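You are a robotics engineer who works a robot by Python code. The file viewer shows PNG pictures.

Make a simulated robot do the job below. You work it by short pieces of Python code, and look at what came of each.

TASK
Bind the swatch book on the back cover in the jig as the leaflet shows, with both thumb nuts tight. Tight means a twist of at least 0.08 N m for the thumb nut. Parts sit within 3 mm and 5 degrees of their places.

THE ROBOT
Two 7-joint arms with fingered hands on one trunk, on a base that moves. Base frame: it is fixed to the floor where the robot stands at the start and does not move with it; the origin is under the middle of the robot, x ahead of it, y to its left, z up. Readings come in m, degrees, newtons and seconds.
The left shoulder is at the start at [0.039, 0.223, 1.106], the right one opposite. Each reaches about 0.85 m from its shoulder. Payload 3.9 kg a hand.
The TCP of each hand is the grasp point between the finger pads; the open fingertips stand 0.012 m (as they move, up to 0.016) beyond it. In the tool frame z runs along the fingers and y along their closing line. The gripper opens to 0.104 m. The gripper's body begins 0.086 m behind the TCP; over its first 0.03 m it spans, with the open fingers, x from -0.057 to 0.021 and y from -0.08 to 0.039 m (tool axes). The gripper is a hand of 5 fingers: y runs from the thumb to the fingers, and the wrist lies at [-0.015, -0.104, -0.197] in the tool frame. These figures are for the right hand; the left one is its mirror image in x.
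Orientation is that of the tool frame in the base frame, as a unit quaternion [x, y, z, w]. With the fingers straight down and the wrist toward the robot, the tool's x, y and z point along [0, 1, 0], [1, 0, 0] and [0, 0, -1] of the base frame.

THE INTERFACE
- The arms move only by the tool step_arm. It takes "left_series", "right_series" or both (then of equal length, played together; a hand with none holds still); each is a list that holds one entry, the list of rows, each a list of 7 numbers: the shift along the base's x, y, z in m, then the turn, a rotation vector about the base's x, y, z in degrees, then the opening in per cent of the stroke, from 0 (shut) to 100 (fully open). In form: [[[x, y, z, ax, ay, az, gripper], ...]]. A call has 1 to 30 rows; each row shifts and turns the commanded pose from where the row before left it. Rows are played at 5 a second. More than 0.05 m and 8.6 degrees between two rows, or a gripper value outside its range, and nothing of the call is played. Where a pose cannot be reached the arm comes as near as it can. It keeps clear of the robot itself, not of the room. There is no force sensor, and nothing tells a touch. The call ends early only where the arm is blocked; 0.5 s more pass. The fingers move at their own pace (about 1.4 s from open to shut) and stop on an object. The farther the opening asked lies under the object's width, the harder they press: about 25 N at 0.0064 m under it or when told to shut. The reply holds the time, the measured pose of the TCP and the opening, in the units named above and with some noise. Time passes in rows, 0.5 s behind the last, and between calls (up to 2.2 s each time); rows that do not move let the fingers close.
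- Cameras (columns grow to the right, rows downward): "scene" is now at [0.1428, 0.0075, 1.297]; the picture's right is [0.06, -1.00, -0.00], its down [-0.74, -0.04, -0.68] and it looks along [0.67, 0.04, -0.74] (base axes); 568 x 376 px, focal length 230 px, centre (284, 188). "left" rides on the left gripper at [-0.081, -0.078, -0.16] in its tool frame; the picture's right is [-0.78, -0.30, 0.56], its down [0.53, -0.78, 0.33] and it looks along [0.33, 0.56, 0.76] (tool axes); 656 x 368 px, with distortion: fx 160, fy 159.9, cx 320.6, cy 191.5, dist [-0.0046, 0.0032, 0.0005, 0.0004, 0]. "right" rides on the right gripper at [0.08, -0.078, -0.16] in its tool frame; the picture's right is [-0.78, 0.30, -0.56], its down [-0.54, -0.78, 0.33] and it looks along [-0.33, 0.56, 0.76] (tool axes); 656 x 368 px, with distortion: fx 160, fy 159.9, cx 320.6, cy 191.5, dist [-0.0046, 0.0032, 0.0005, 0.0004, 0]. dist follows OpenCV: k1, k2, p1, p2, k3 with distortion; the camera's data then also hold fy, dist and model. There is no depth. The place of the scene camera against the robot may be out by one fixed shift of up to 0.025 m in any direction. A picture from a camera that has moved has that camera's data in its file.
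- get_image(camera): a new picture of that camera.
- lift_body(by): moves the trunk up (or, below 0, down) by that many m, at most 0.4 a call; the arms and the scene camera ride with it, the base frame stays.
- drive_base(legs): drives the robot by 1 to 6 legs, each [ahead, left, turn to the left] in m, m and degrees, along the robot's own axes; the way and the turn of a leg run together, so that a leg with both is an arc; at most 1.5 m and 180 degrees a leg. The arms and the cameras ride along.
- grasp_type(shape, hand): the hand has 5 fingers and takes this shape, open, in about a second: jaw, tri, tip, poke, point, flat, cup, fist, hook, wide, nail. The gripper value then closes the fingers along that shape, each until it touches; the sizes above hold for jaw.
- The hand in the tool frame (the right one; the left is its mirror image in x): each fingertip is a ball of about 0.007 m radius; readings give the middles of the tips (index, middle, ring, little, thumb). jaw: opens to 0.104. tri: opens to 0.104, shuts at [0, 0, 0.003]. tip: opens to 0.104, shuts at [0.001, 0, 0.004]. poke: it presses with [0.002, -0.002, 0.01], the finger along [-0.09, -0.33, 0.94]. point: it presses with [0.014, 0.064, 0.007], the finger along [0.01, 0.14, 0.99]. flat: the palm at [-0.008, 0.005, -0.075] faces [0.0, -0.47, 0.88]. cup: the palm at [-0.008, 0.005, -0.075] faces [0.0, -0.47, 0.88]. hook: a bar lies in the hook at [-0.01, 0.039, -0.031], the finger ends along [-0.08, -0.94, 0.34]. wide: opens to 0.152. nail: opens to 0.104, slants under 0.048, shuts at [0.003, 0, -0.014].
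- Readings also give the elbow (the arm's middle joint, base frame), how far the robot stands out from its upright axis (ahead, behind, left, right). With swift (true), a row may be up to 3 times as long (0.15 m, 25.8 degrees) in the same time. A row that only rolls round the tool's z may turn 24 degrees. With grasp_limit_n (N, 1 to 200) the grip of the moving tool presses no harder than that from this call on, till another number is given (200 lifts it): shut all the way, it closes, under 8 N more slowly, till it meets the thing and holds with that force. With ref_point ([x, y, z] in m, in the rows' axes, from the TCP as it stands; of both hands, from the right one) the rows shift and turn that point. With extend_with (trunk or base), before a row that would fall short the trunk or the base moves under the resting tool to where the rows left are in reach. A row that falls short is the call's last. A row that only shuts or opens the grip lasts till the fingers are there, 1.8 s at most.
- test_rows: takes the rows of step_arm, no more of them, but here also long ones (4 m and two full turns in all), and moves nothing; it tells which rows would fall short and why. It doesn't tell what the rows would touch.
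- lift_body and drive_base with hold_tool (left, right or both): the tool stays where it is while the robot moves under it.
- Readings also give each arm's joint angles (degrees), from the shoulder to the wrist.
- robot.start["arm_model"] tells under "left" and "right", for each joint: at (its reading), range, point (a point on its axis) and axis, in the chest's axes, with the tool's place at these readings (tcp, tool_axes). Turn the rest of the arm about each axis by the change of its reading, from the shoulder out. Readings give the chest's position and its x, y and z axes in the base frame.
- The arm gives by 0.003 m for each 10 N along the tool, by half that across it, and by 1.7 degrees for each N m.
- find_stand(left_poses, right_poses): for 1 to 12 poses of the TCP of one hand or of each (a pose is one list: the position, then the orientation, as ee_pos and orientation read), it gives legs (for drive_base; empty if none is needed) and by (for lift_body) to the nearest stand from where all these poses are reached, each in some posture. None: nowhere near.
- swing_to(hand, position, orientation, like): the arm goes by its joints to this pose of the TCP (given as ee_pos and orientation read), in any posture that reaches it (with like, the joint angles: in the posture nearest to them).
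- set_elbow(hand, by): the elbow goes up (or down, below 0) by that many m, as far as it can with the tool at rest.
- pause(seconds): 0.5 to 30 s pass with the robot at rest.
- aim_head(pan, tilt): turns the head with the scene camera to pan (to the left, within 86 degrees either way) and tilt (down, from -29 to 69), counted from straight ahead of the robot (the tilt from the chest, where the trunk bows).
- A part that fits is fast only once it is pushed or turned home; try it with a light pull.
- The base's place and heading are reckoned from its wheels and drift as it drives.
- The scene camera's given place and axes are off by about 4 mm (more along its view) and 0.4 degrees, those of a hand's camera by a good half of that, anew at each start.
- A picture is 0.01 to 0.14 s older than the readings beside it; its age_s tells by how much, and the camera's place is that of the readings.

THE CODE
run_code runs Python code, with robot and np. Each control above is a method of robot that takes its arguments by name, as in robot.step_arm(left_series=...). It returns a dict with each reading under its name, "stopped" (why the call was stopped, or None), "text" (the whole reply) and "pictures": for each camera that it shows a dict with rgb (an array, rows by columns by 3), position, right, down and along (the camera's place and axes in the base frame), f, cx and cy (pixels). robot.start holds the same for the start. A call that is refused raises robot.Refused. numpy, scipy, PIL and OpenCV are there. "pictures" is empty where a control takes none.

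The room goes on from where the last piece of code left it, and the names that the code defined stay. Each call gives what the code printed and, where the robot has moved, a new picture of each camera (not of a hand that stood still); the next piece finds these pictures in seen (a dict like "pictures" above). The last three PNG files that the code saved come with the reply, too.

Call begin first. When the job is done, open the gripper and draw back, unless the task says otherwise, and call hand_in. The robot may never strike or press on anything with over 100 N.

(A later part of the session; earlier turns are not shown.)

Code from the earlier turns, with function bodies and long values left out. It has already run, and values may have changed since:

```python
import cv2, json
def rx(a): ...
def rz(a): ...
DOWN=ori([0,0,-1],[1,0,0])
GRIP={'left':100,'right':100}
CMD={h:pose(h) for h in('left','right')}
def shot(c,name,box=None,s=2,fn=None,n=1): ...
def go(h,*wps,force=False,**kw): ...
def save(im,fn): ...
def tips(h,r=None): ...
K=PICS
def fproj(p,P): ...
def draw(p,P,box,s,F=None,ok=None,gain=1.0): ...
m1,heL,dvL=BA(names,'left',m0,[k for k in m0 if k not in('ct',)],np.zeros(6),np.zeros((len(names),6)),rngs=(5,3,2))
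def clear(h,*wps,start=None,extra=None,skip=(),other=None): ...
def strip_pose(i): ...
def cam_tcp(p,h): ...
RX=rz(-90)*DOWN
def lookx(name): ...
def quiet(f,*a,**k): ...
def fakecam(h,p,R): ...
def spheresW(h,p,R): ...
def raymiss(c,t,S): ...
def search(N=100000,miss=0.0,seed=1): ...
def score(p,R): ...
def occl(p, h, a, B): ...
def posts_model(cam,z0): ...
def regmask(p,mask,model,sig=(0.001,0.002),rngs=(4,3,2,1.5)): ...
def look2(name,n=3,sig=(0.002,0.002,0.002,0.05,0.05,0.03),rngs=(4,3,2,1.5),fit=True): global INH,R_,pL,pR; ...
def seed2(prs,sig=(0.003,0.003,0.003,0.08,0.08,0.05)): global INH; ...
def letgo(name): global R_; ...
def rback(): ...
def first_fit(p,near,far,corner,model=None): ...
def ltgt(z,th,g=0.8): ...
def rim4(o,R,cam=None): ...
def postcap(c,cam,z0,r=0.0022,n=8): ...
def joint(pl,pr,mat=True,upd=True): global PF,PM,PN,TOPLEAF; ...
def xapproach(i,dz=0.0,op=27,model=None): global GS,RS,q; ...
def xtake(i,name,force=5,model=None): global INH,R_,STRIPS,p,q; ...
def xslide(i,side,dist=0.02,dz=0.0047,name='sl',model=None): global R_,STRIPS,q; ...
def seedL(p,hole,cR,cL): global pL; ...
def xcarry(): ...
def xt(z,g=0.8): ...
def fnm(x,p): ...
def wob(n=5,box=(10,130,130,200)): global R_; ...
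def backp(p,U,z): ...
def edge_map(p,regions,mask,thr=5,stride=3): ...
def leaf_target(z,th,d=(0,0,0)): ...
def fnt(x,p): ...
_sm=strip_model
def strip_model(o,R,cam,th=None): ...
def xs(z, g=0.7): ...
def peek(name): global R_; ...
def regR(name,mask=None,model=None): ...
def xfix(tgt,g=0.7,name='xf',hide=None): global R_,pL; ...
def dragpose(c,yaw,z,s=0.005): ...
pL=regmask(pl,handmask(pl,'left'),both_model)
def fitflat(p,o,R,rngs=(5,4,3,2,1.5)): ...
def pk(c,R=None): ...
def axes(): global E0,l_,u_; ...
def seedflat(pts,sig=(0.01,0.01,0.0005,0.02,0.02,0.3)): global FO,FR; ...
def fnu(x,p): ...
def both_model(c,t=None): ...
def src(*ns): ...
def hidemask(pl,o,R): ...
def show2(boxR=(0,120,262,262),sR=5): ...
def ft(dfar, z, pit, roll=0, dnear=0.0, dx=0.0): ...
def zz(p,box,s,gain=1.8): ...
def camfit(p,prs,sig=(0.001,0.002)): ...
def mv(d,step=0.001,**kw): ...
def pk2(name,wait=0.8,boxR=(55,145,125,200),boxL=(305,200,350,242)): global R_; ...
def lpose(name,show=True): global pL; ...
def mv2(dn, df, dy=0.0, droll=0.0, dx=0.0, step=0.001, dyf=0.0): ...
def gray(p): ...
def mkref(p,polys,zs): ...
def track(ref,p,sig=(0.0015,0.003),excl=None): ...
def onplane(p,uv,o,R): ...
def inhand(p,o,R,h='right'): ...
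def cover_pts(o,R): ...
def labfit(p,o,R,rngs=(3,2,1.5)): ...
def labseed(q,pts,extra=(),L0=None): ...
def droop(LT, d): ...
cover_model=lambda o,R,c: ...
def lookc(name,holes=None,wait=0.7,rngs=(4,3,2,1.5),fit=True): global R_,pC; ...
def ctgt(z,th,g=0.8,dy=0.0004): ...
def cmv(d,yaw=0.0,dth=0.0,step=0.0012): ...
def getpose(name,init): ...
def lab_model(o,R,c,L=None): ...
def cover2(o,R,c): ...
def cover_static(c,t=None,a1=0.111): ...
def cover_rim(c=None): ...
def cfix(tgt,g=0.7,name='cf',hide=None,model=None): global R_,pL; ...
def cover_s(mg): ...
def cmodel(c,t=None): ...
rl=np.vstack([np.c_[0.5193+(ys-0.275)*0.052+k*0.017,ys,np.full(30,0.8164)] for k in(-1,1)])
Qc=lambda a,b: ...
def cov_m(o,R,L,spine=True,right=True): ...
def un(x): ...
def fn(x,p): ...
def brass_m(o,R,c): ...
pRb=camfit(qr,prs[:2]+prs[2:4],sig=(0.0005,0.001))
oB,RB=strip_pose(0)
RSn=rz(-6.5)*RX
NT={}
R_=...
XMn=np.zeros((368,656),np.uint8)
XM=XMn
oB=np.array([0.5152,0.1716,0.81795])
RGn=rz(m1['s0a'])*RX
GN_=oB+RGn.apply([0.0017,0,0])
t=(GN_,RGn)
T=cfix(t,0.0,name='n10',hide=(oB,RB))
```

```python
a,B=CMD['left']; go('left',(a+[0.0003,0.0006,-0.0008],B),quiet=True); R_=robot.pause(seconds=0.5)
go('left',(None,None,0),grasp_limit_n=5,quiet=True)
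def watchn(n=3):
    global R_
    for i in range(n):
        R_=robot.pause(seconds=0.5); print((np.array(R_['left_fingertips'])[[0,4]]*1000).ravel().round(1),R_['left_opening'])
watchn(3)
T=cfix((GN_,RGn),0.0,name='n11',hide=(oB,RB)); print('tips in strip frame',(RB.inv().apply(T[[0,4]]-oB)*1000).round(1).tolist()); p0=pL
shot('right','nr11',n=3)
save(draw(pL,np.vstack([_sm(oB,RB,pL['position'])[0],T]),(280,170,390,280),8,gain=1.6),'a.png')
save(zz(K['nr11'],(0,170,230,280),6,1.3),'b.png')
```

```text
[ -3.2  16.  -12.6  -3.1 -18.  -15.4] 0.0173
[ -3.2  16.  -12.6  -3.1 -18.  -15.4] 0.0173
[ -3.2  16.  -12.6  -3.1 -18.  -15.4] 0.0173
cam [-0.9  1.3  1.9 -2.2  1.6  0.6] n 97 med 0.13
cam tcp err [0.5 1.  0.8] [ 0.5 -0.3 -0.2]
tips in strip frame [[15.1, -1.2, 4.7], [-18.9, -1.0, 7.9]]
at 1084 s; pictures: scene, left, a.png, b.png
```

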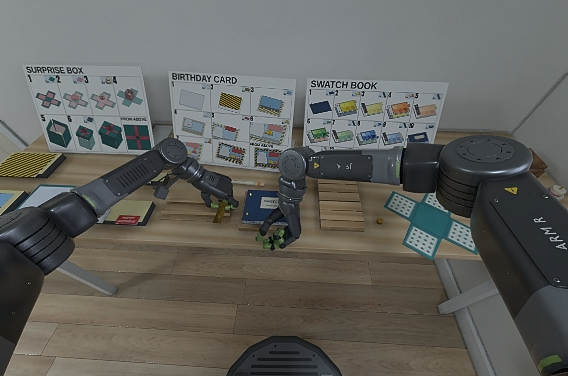

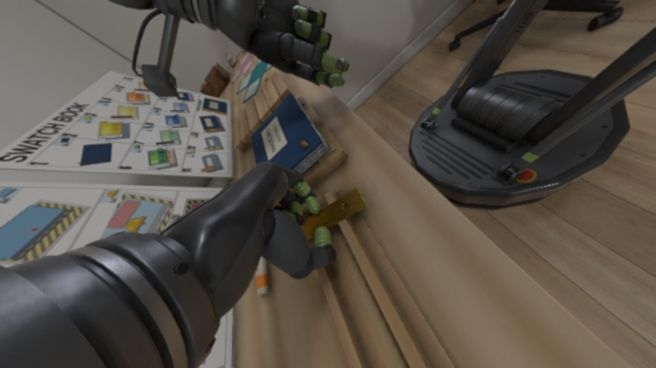

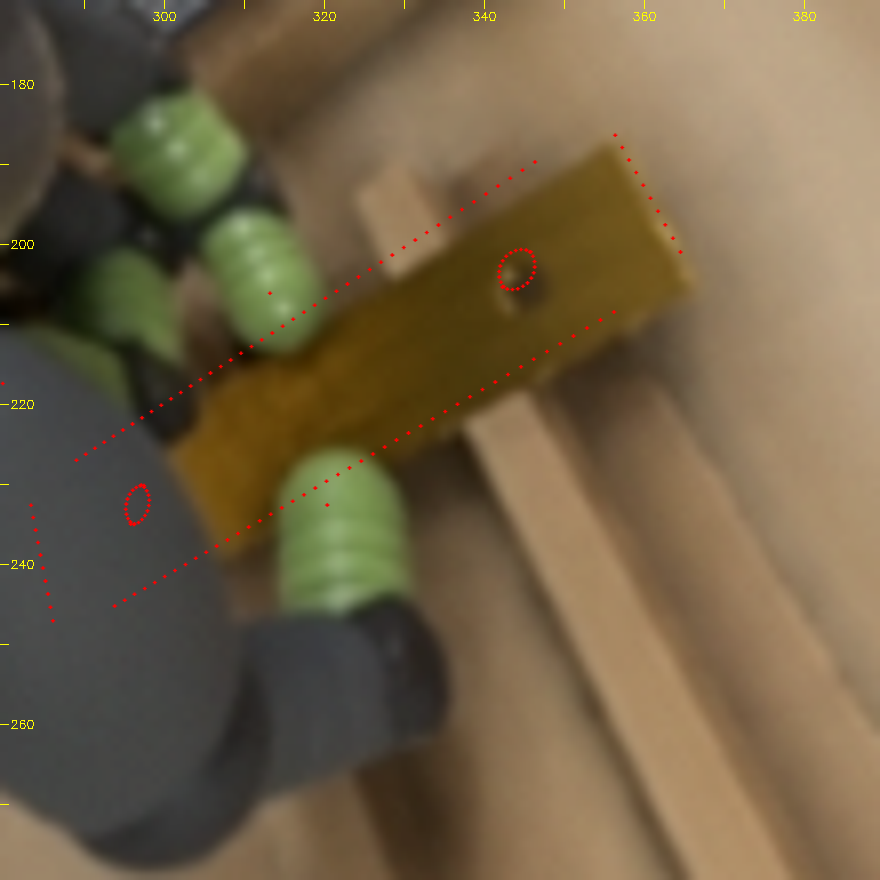

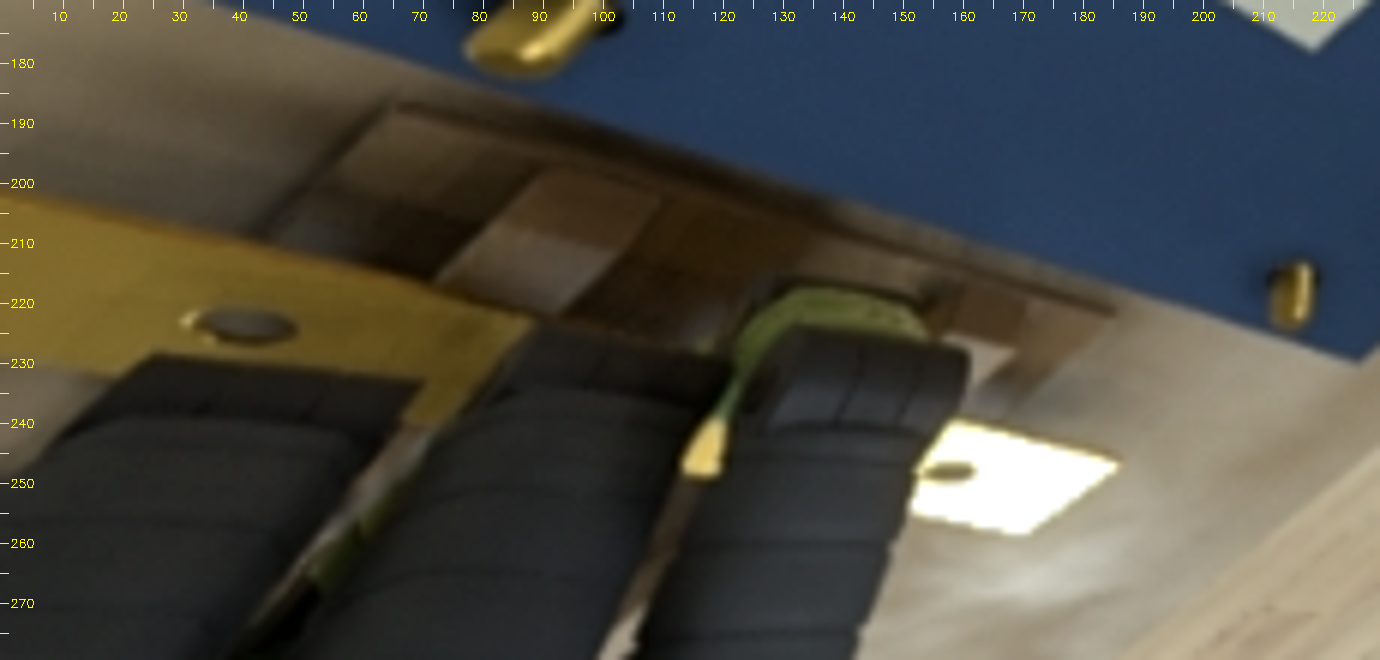

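```python
a,B=CMD['left']; go('left',(a+[0,0,0.005],B),step=0.0015,quiet=True); watchn(4)
T=cfix((GN_+[0,0,0.005],RGn),0.0,name='n12',hide=(oB+[0,0.003,0.005],RB)); shot('right','nr12',n=3)
save(np.hstack([zz(K['n11'],(290,180,375,255),8,1.6),zz(K['n12'],(290,180,375,255),8,1.6)]),'a.png')
save(np.vstack([zz(K['nr11'],(0,190,210,270),6,1.2),zz(K['nr12'],(0,190,210,270),6,1.2)]),'b.png')
```

```text
[ -3.2  16.  -12.6  -3.1 -18.  -15.4] 0.0167
[ -3.2  16.  -12.6  -3.1 -18.  -15.4] 0.0167
[ -3.2  16.  -12.6  -3.1 -18.  -15.4] 0.0167
[ -3.2  16.  -12.6  -3.1 -18.  -15.4] 0.0167
cam [-0.6  0.7  1.7 -2.   2.1  1. ] n 95 med 0.11
cam tcp err [ 0.2  0.2 -0.6] [ 0.5 -0.3 -0.2]
at 1088 s; pictures: scene, left, a.png, b.png
```

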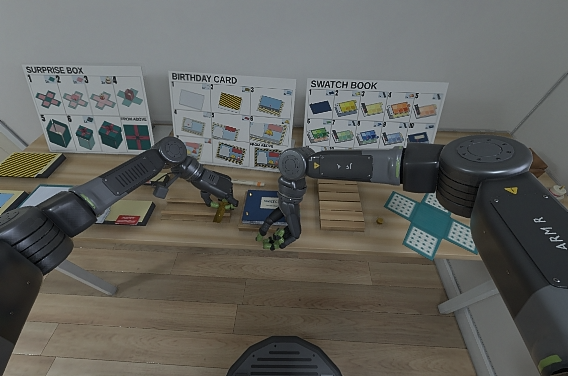

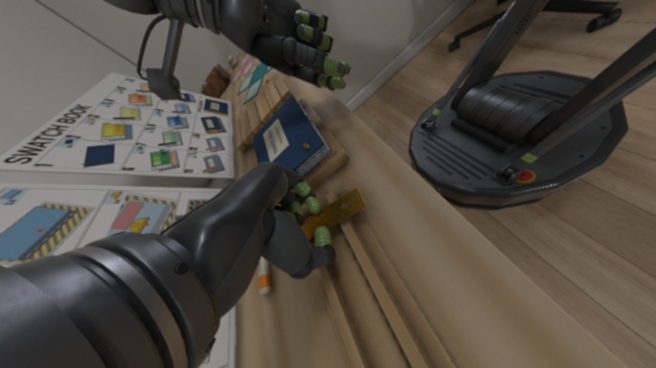

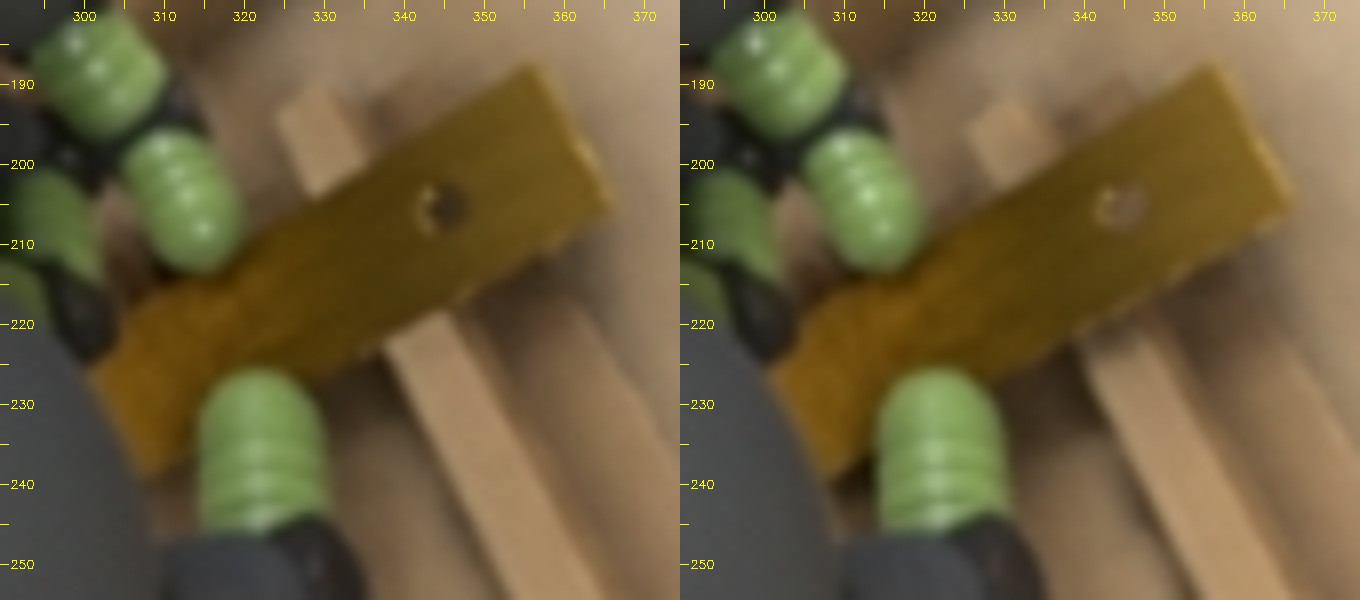

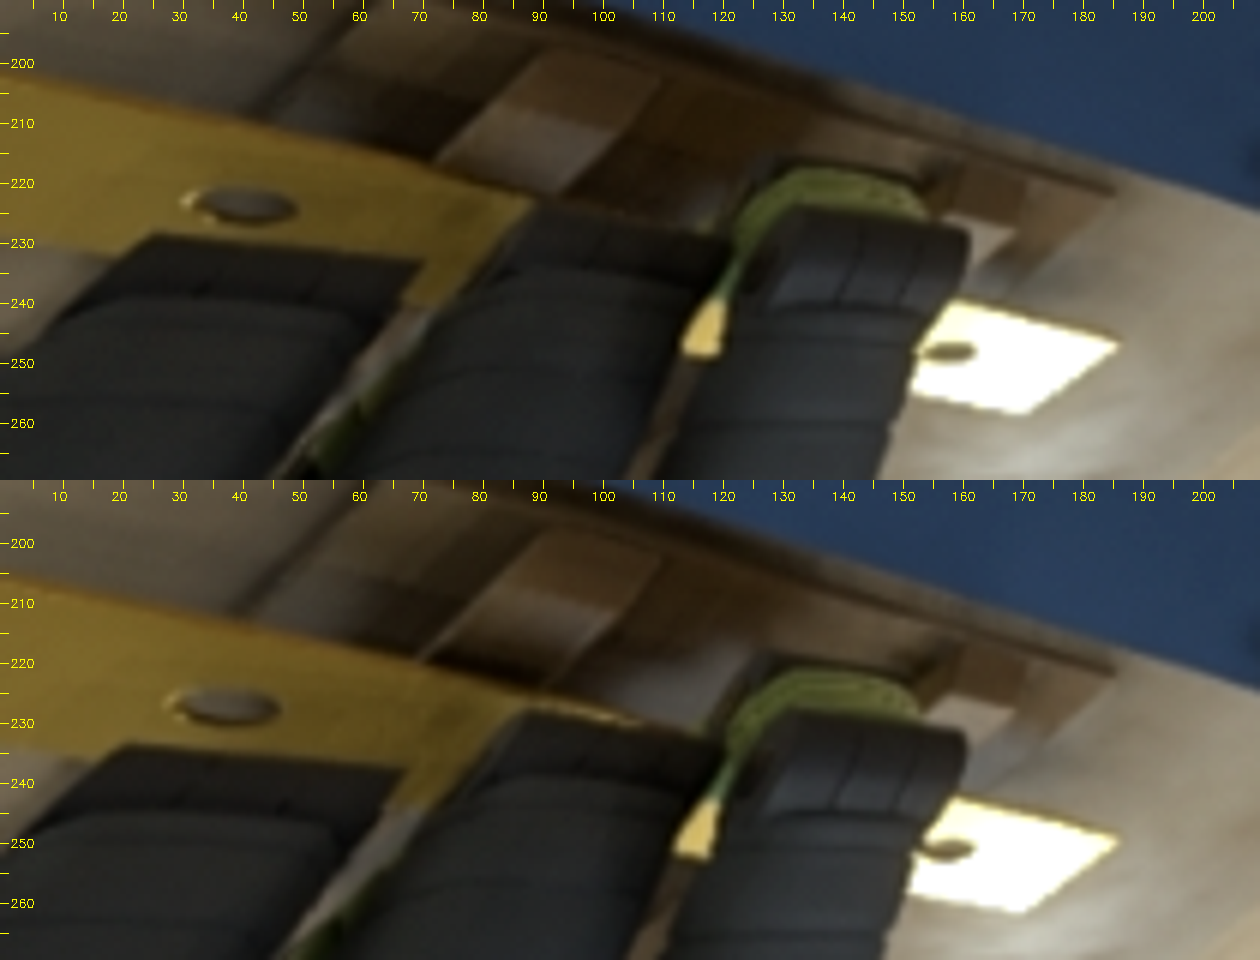

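```python
a,B=CMD['left']; R_=robot.pause(seconds=6)
go('left',(a+[0,0.012,0.003],B),(a+[0,0,0.003],B),(a+[0,0.012,0.001],B),(a,B),step=0.006,quiet=True); R_=robot.pause(seconds=6); watchn(2)
T=cfix((GN_+[0,0,0.005],RGn),0.0,name='n13',hide=(oB+[0,0.003,0.005],RB)); shot('right','nr13',n=3)
save(np.hstack([zz(K['n12'],(290,180,375,255),8,1.6),zz(K['n13'],(290,180,375,255),8,1.6)]),'a.png')
save(np.vstack([zz(K['nr12'],(0,190,210,270),6,1.2),zz(K['nr13'],(0,190,210,270),6,1.2)]),'b.png')
```

```text
[ -4.    4.1 -13.3  -2.7  -6.7 -16.5] 0.0
[ -4.    4.1 -13.3  -2.7  -6.7 -16.5] 0.0
cam [-1.  -0.7  1.5 -2.3  0.9 -0.7] n 99 med 0.15
cam tcp err [ 0.5  0.6 -1.2] [ 0.3 -0.2 -0.2]
at 1105 s; pictures: scene, left, a.png, b.png
```

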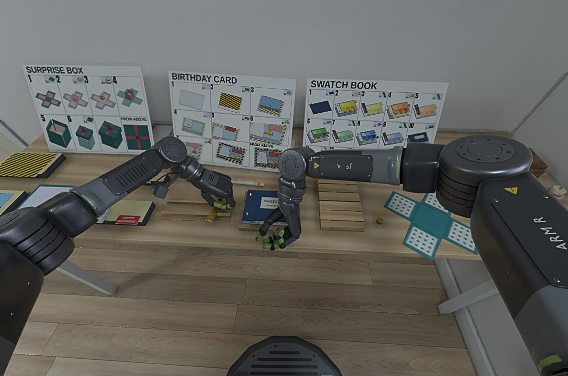

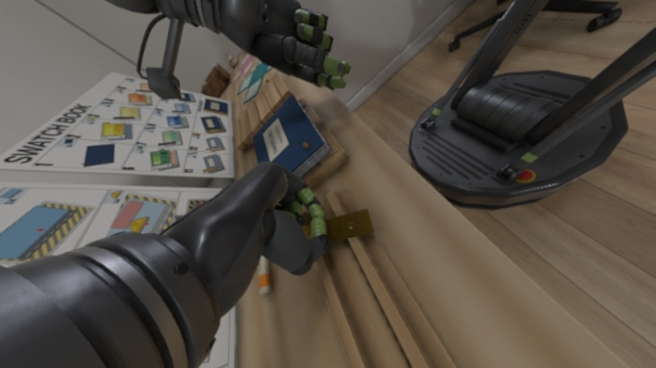

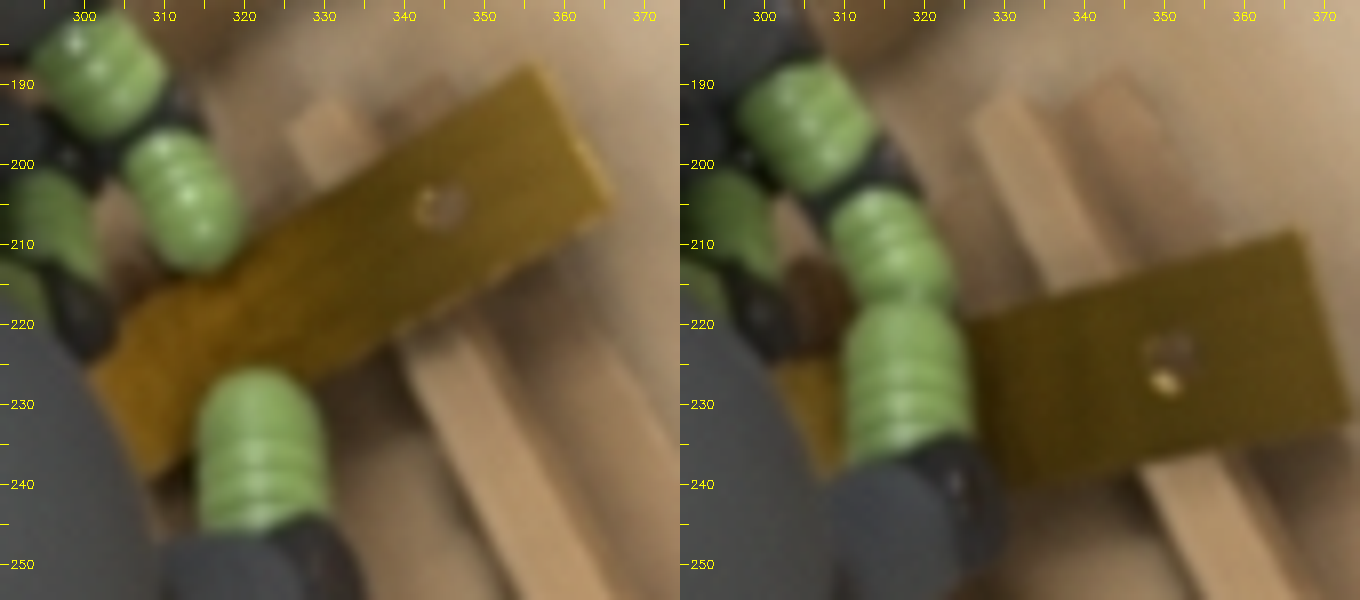

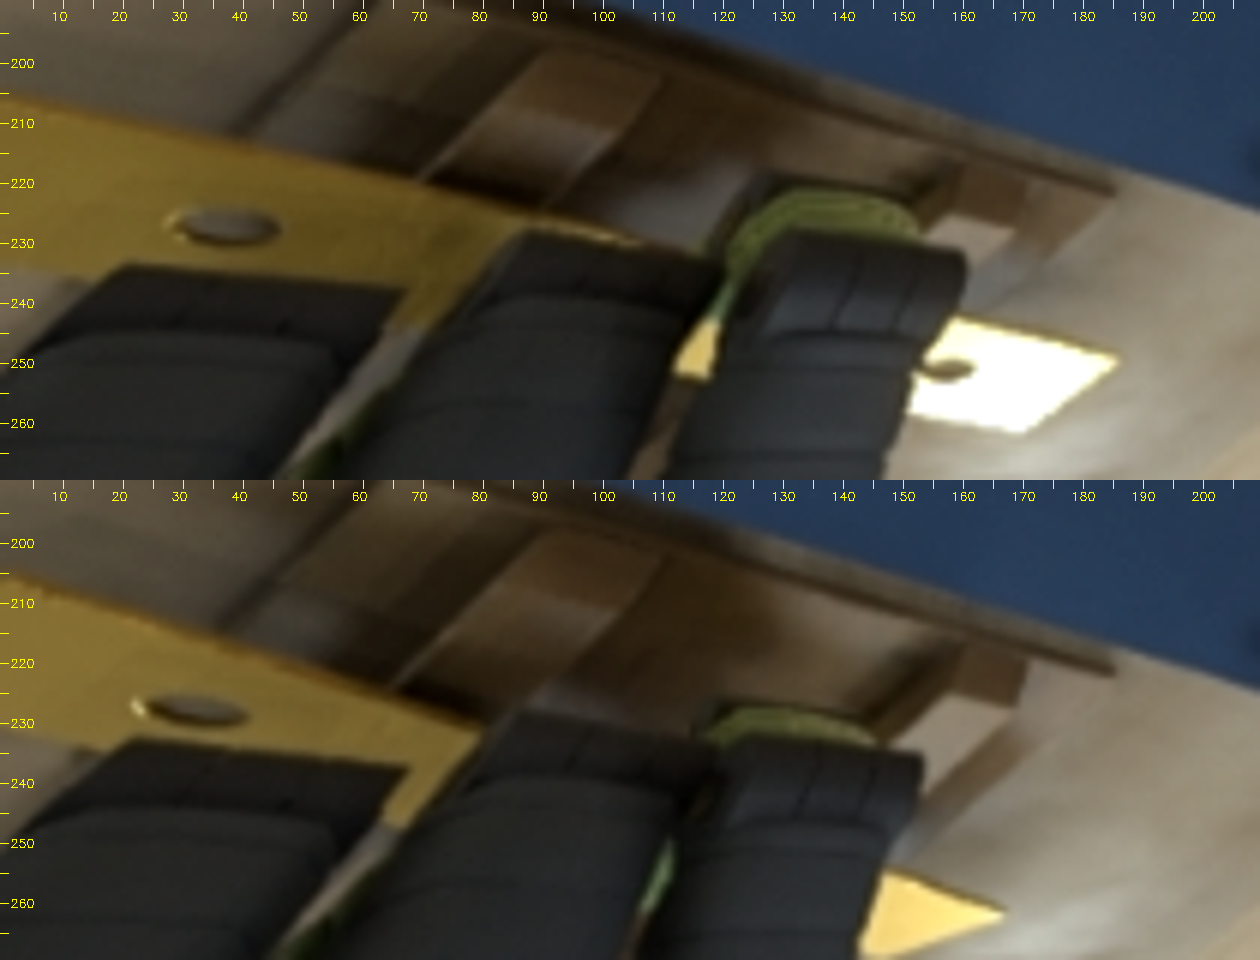

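```python
a,B=CMD['left']; go('left',(a+[0,0,0.006],B),step=0.003,quiet=True); go('left',(None,None,36),quiet=True)
t=(GN_+[0,0.01,0.03],RGn); go('left',t,step=0.006,quiet=True)
T=cfix(t,0.6,name='n14',hide=(oB+[0,0.012,0],rz(-14)*RB)); shot('right','nr14',n=3)
save(draw(pL,np.vstack([rl,T]),(290,170,400,280),8,gain=1.6),'a.png')
save(zz(K['nr14'],(0,170,230,300),6,1.3),'b.png')
```

```text
cam [-1.2  0.   1.3 -1.8  0.6  0.2] n 95 med 0.12
cam tcp err [-0.3  0.3  0.3] [ 0.4 -0.2 -0.1]
at 1109 s; pictures: scene, left, a.png, b.png
```

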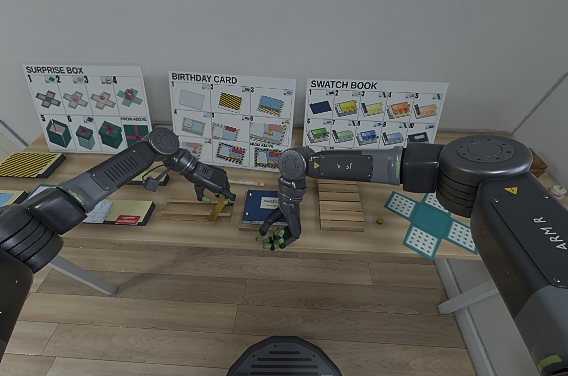

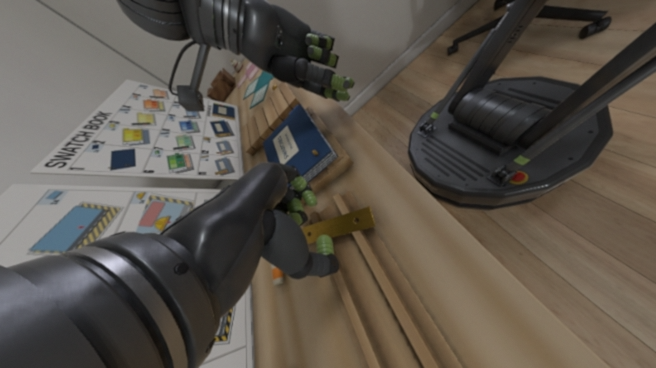

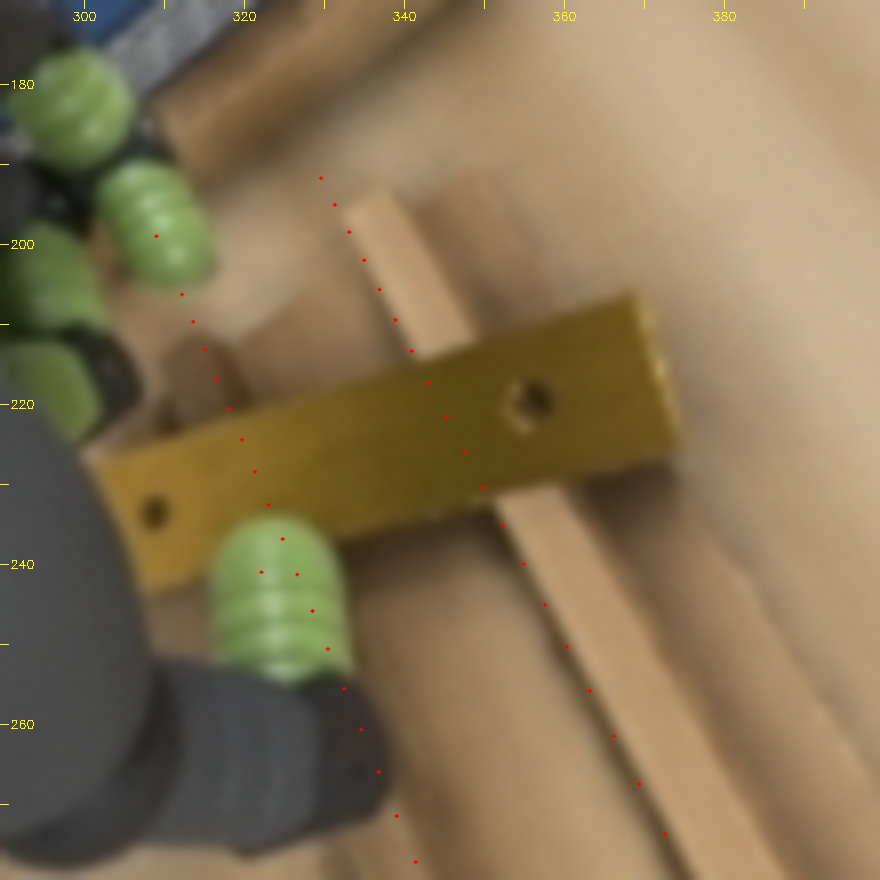

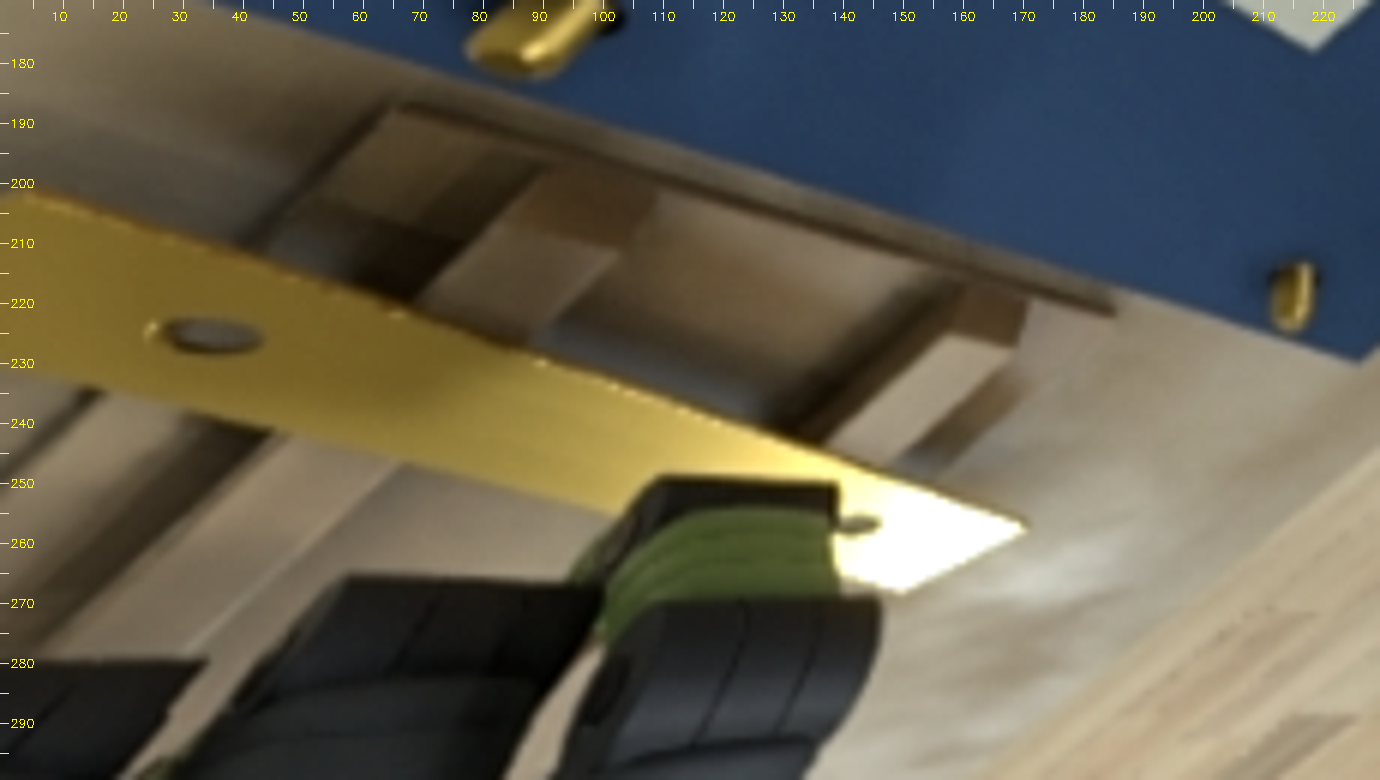

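```python
hs=backp(pL,[(355.4,220.0),(308.6,233.7)],0.8176); print(hs,np.linalg.norm(hs[1]-hs[0]))
hr_=backp(pRb,[(141.5,256.8),(34,225.2)],0.8176); print(hr_)
oB=np.r_[hs.mean(0)[:2],0.81795]; m1['s0x'],m1['s0y']=oB[:2]; m1['s0a']=np.degrees(np.arctan2(*(hs[1]-hs[0])[1::-1])); RB=strip_pose(0)[1]; print(oB,m1['s0a'])
Rv=rz(-22)*DOWN; tv=(np.array([0.535,0.145,0.846]),Rv)
w=[(CMD['left'][0]+[0,0,0.025],CMD['left'][1],22),(tv[0]+[0,0.02,0.02],Rv),tv]
clear('left',*w,other=CMD['right'])
```

```text
[[0.4858 0.1962 0.8176]
 [0.5515 0.1724 0.8176]] 0.06992102565344965
[[0.4848 0.1981 0.8176]
 [0.5509 0.1739 0.8176]]
[0.5187 0.1843 0.8179] -19.888099764112205
clear {'table': (0.026, 0, 0), 'jig': (0.022, 2, 0), 'posts': (0.029, 2, 1), 'strips': (0.009, 0, 0)}
at 1109 s; pictures: none, as the robot has not moved
```

```python
go('left',*w,step=0.02,ang=7,quiet=True); R_=robot.pause(seconds=0.8); shot('right','nv',n=5); shot('left','nvl',n=2)
ts=[]
for i in range(3): R_=robot.pause(seconds=0.5); ts.append(tips('left'))
T=np.mean(ts,0)[[0,4]]; print(T); q=pRb|{'rgb':K['nv']['rgb']}; uv=fproj(q,T); print(uv)
c=uv.mean(0).astype(int); circs=np.vstack([t_+0.007*(np.cos(np.linspace(0,6.28,24))[:,None]*Rv.apply([0,1,0])+np.sin(np.linspace(0,6.28,24))[:,None]*np.array([0,0,1])) for t_ in T])
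box=(max(c[0]-80,0),c[1]-45,max(c[0]-80,0)+160,c[1]+45)
save(draw(q,np.vstack([T,circs]),box,8.5,gain=2.0),'a.png'); save(zz(q,box,8.5,2.2),'b.png')
```

```text
[[0.5524 0.137  0.8584]
 [0.5182 0.1526 0.859 ]]
[[ -4.5554 243.6459]
 [ 91.7263 267.327 ]]
at 1115 s; pictures: scene, left, a.png, b.png
```

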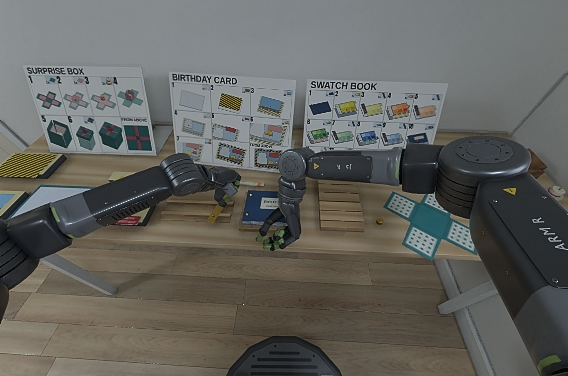

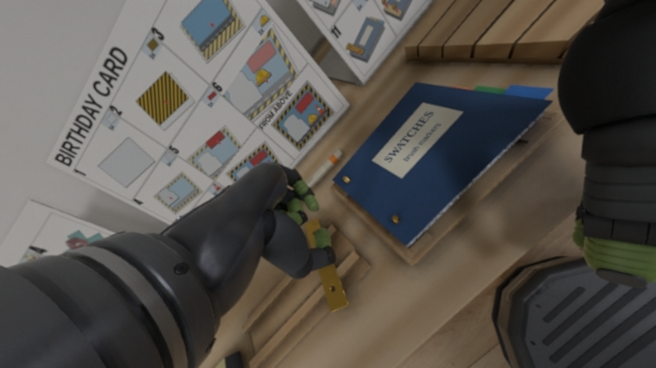

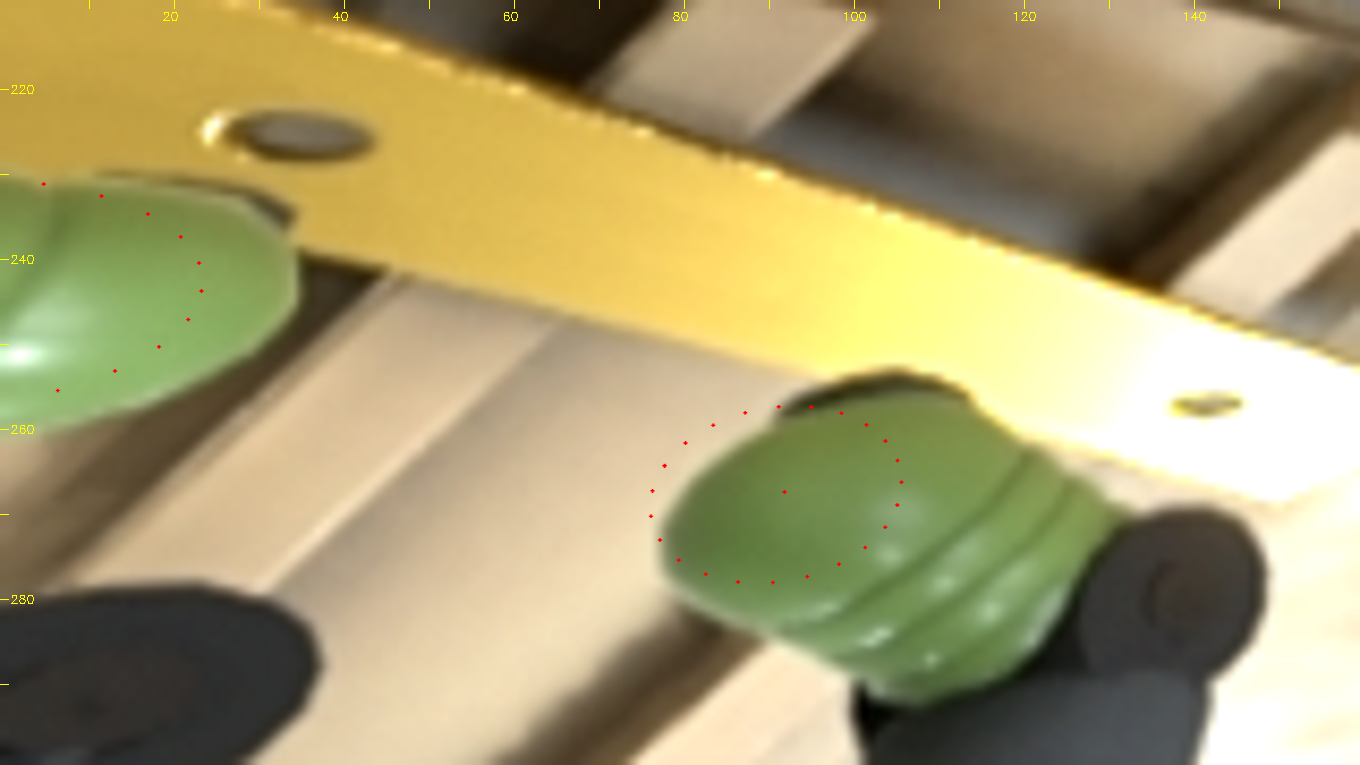

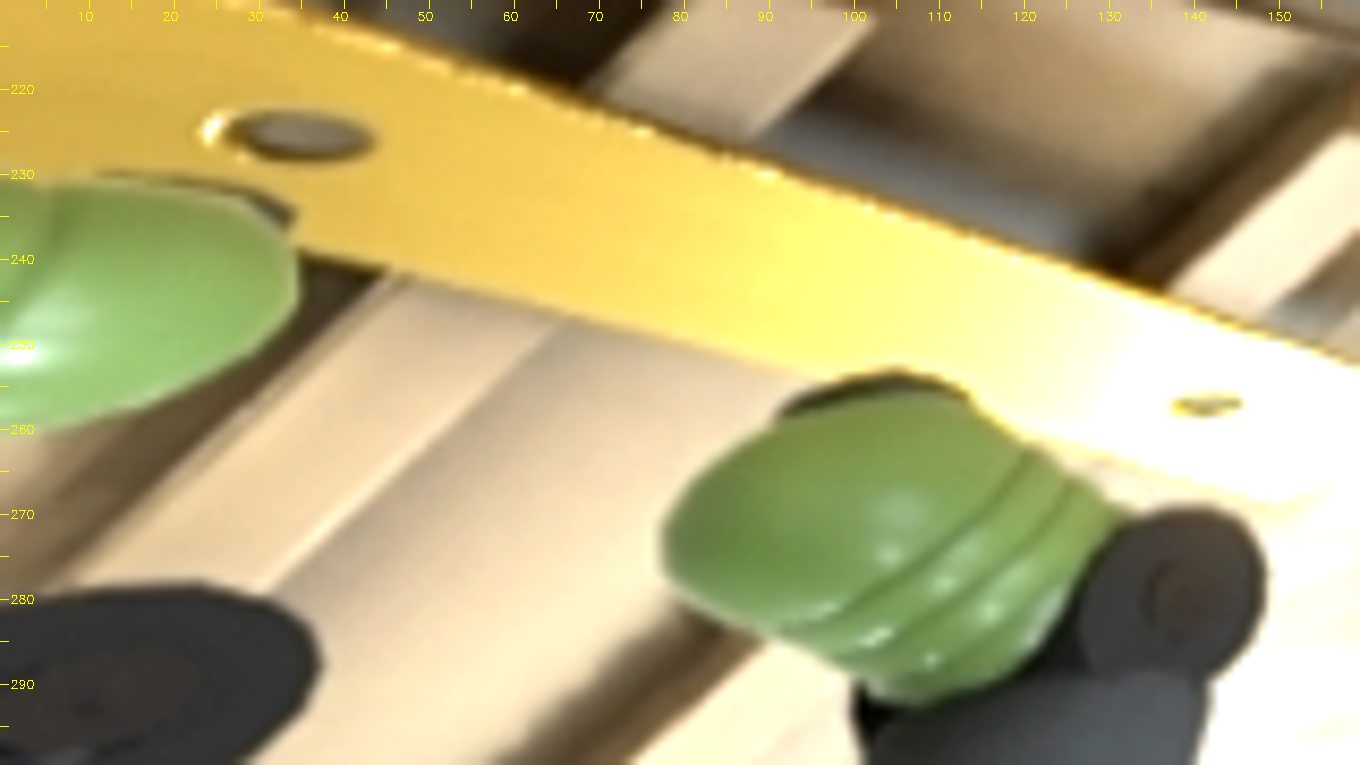

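```python
for P in([0.505,0.135,0.90],[0.505,0.135,0.915],[0.50,0.14,0.93]): print(P,fproj(pRb,[P]))
Rv=rz(-12)*DOWN; tv=(np.array([0.505,0.15,0.905]),Rv); b=clear('left',tv,other=CMD['right'])
def virt(p,c,w=0.03,N=900,gain=1.8,P=None):
    d=np.array(c)-p['position']; L=np.linalg.norm(d); d/=L; r=np.cross(d,[0,0,1]); r/=np.linalg.norm(r); u=np.cross(r,d)
    xs=np.linspace(-w,w,N); ys=np.linspace(w*0.6,-w*0.6,int(N*0.6)); X,Y=np.meshgrid(xs,ys); Q=np.array(c)+X[...,None]*r+Y[...,None]*u
    uv=fproj(p,Q.reshape(-1,3)).reshape(*X.shape,2).astype(np.float32)
    im=np.clip(cv2.remap(p['rgb'],uv[...,0],uv[...,1],cv2.INTER_CUBIC).astype(np.float32)*gain,0,255).astype(np.uint8)
    s=N/(2*w)
    for k in np.arange(-int(w*1000)//5*5,w*1000,5): cv2.line(im,(int((k/1000+w)*s),0),(int((k/1000+w)*s),8),(255,255,0),1); cv2.line(im,(0,int((w*0.6-k/1000)*s)),(8,int((w*0.6-k/1000)*s)),(255,255,0),1)
    if P is not None:
        for q in P:
            v=q-p['position']; v=v*L/(v@d); cv2.circle(im,(int((v@r+w)*s),int((w*0.6-v@u)*s)),2,(255,0,0),-1)
    return im
if b['hand'][0]>0.025:
    go('left',tv,step=0.02,quiet=True); R_=robot.pause(seconds=0.8); shot('right','nv2',n=6); ts=[]
    for i in range(3): R_=robot.pause(seconds=0.5); ts.append(tips('left'))
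    T=np.mean(ts,0)[[0,4]]; q=pRb|{'rgb':K['nv2']['rgb']}; print(T,fproj(q,T))
    circs=np.vstack([t_+0.007*(np.cos(np.linspace(0,6.28,24))[:,None]*Rv.apply([0,1,0])+np.sin(np.linspace(0,6.28,24))[:,None]*np.array([0,0,1])) for t_ in T])
    save(virt(q,T.mean(0),0.04,1300,P=np.vstack([T,circs])),'a.png')
```

```text
[0.505, 0.135, 0.9] [[104.2921 323.025 ]]
[0.505, 0.135, 0.915] [[ 86.6498 361.0548]]
[0.5, 0.14, 0.93] [[ 75.7729 410.6116]]
clear {'table': (0.035, 0, 0), 'jig': (0.026, 0, 0), 'posts': (0.031, 0, 1), 'strips': (0.018, 0, 0)}
[[0.5234 0.1448 0.9174]
 [0.487  0.1543 0.918 ]] [[-19.6355 406.2454]
 [116.339  373.2256]]
at 1118 s; pictures: scene, left, a.png
```

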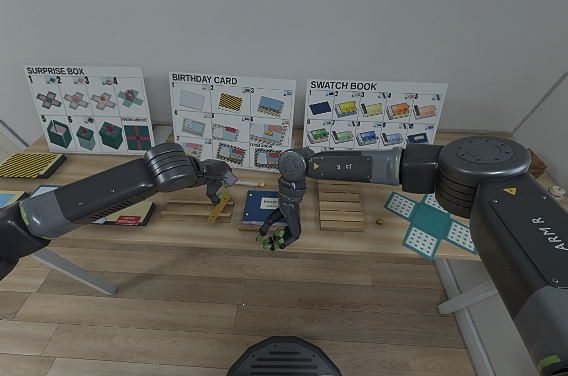

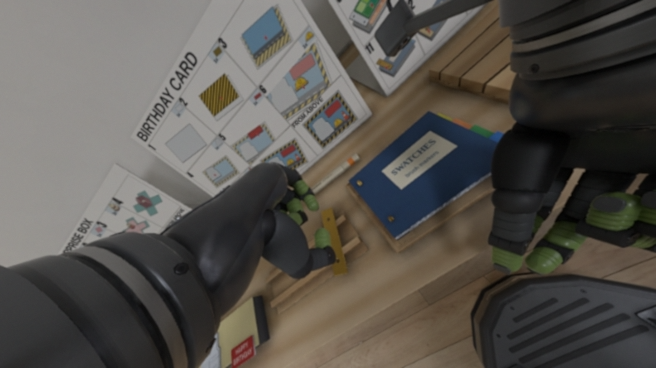

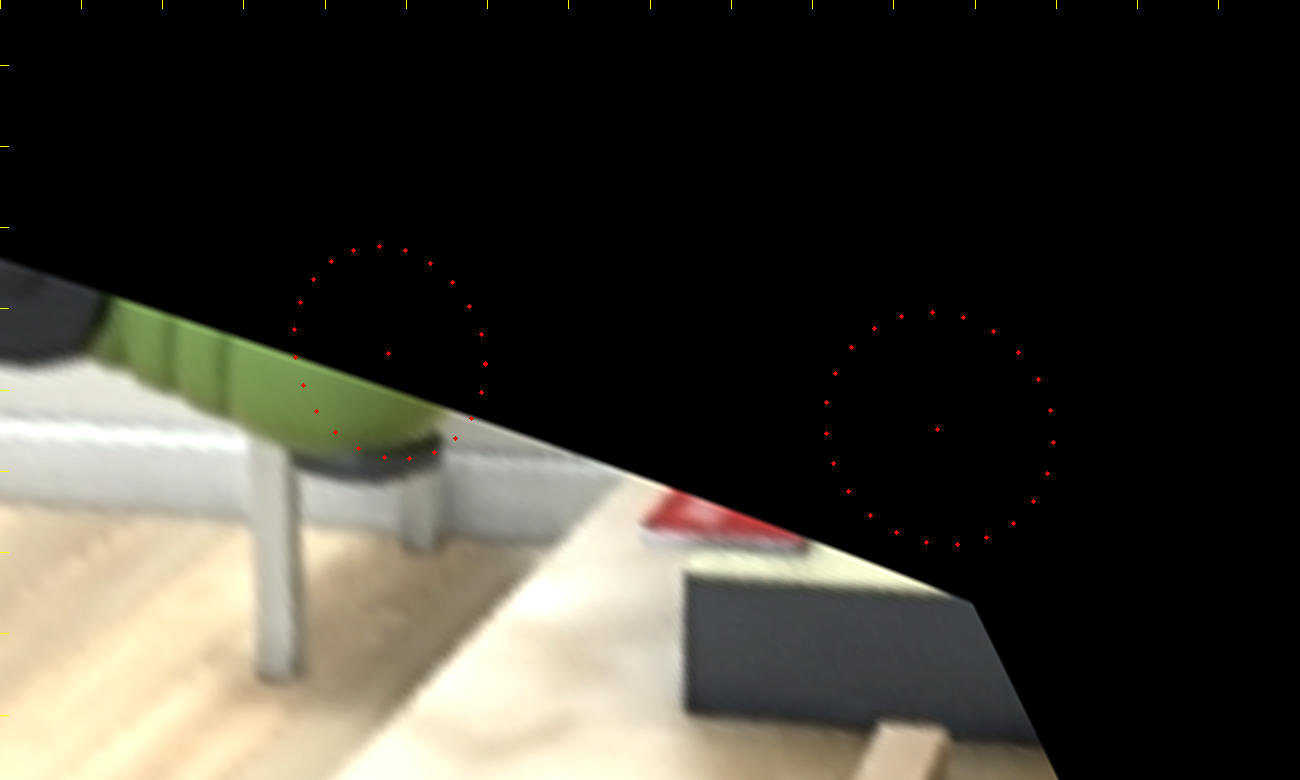

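```python
Rv=rz(-20)*DOWN; tv=(np.array([0.480,0.15,0.888]),Rv); b=clear('left',tv,other=CMD['right'])
print(fproj(pRb,tv[0]+Rv.apply(NT[23][[0,4]])))
go('left',tv,step=0.02,quiet=True); R_=robot.pause(seconds=0.8); shot('right','nv2',n=8); ts=[]
for i in range(3): R_=robot.pause(seconds=0.5); ts.append(tips('left'))
T=np.mean(ts,0)[[0,4]]; q=pRb|{'rgb':K['nv2']['rgb']}; print(T,fproj(q,T))
circs=np.vstack([t_+0.007*(np.cos(np.linspace(0,6.28,24))[:,None]*Rv.apply([0,1,0])+np.sin(np.linspace(0,6.28,24))[:,None]*np.array([0,0,1])) for t_ in T])
save(virt(q,T.mean(0),0.04,1300,P=np.vstack([T,circs])),'a.png')
```

```text
clear {}
[[112.9217 330.862 ]
 [176.1762 330.7856]]
[[0.4967 0.1417 0.9017]
 [0.4618 0.1559 0.9024]] [[118.2333 329.8156]
 [174.5936 330.9908]]
at 1122 s; pictures: scene, left, a.png
```

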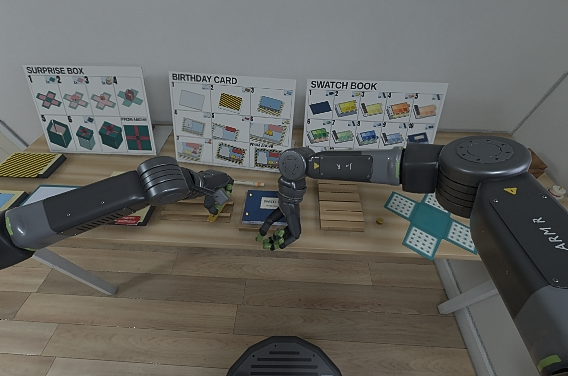

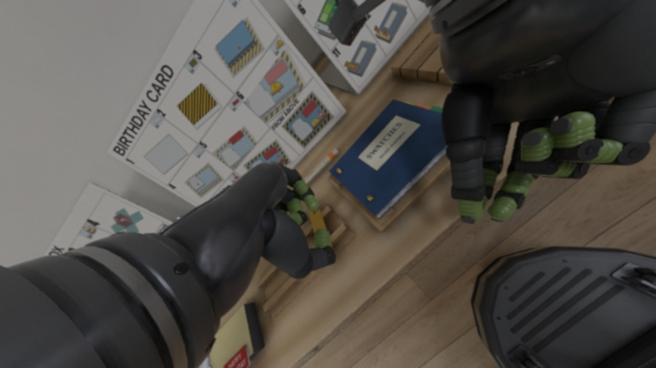

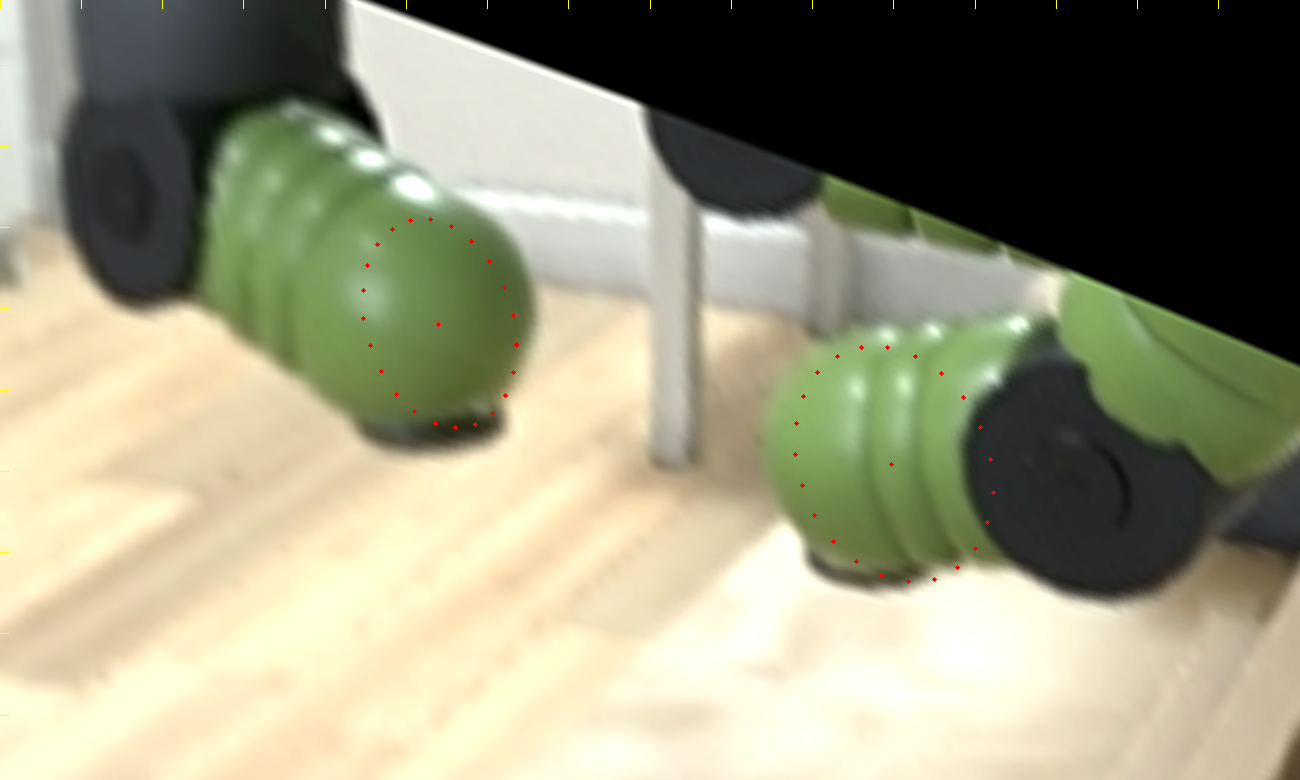

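```python
oB=np.array([0.5184,0.1848,0.81795]); RGn=rz(-16.5)*rx(-3.2)*RX
cN=np.array([-0.0026,-0.0005,-0.0142])
GN_=oB+[0,0,0.0032]-RGn.apply(cN); print(GN_)
w=[(np.array([0.505,0.18,0.875]),rz(-60)*DOWN,31),(GN_+[0,0,0.04],RGn)]
clear('left',*w,other=CMD['right'])
go('left',*w,step=0.02,ang=7,quiet=True)
def tipsrel(T): print('tips in strip frame',(RB.inv().apply(T[[0,4]]-oB)*1000).round(1).tolist())
t=(GN_+[0,0,0.02],RGn); go('left',t,step=0.006,quiet=True); T=cfix(t,0.7,hide=(oB,RB))
t=(GN_+[0,0,0.010],RGn); go('left',t,step=0.003,quiet=True); T=cfix(t,0.6,hide=(oB,RB)); tipsrel(T)
t=(GN_+[0,0,0.001],RGn); go('left',t,step=0.002,quiet=True); T=cfix(t,0.6,hide=(oB,RB)); tipsrel(T)
t=(GN_,RGn); go('left',t,step=0.002,quiet=True); T=cfix(t,0.0,name='n20',hide=(oB,RB)); tipsrel(T); print('raw',cam_tcp(K['n20'],'left')[0]-GN_)
save(draw(pL,np.vstack([_sm(oB,RB,pL['position'])[0],T,rl]),(280,170,390,280),8,gain=1.6),'a.png')
```

```text
[0.5205 0.1828 0.807 ]
clear {'table': (0.031, 1, 0), 'strips': (0.014, 1, 0)}
cam [-2.4  0.7  1.1 -2.5  0.1 -0.8] n 76 med 0.17
cam tcp err [-0.7 -0.  -0.1] [-0.2  0.1  0.2]
cam [-1.6  0.2  0.5 -1.5  0.5 -0.4] n 82 med 0.14
cam tcp err [0.4 0.7 0.2] [-0.1  0.1  0.1]
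tips in strip frame [[23.3, 2.4, 15.0], [-24.8, -1.3, 13.1]]
cam [-2.1  1.6  0.3 -1.1  0.7  1. ] n 85 med 0.11
cam tcp err [0.  0.5 1.1] [ 0.5  0.1 -0.4]
tips in strip frame [[23.9, 1.9, 6.6], [-24.3, -1.3, 5.2]]
cam [-1.7  0.3 -0.  -1.4 -0.  -0.3] n 86 med 0.15
cam tcp err [-0.4 -0.3  1.9] [ 0.2  0.  -0.2]
tips in strip frame [[24.6, 1.8, 6.6], [-22.5, -0.1, 4.5]]
raw [-0.0019  0.0002  0.0011]
at 1132 s; pictures: scene, left, a.png
```

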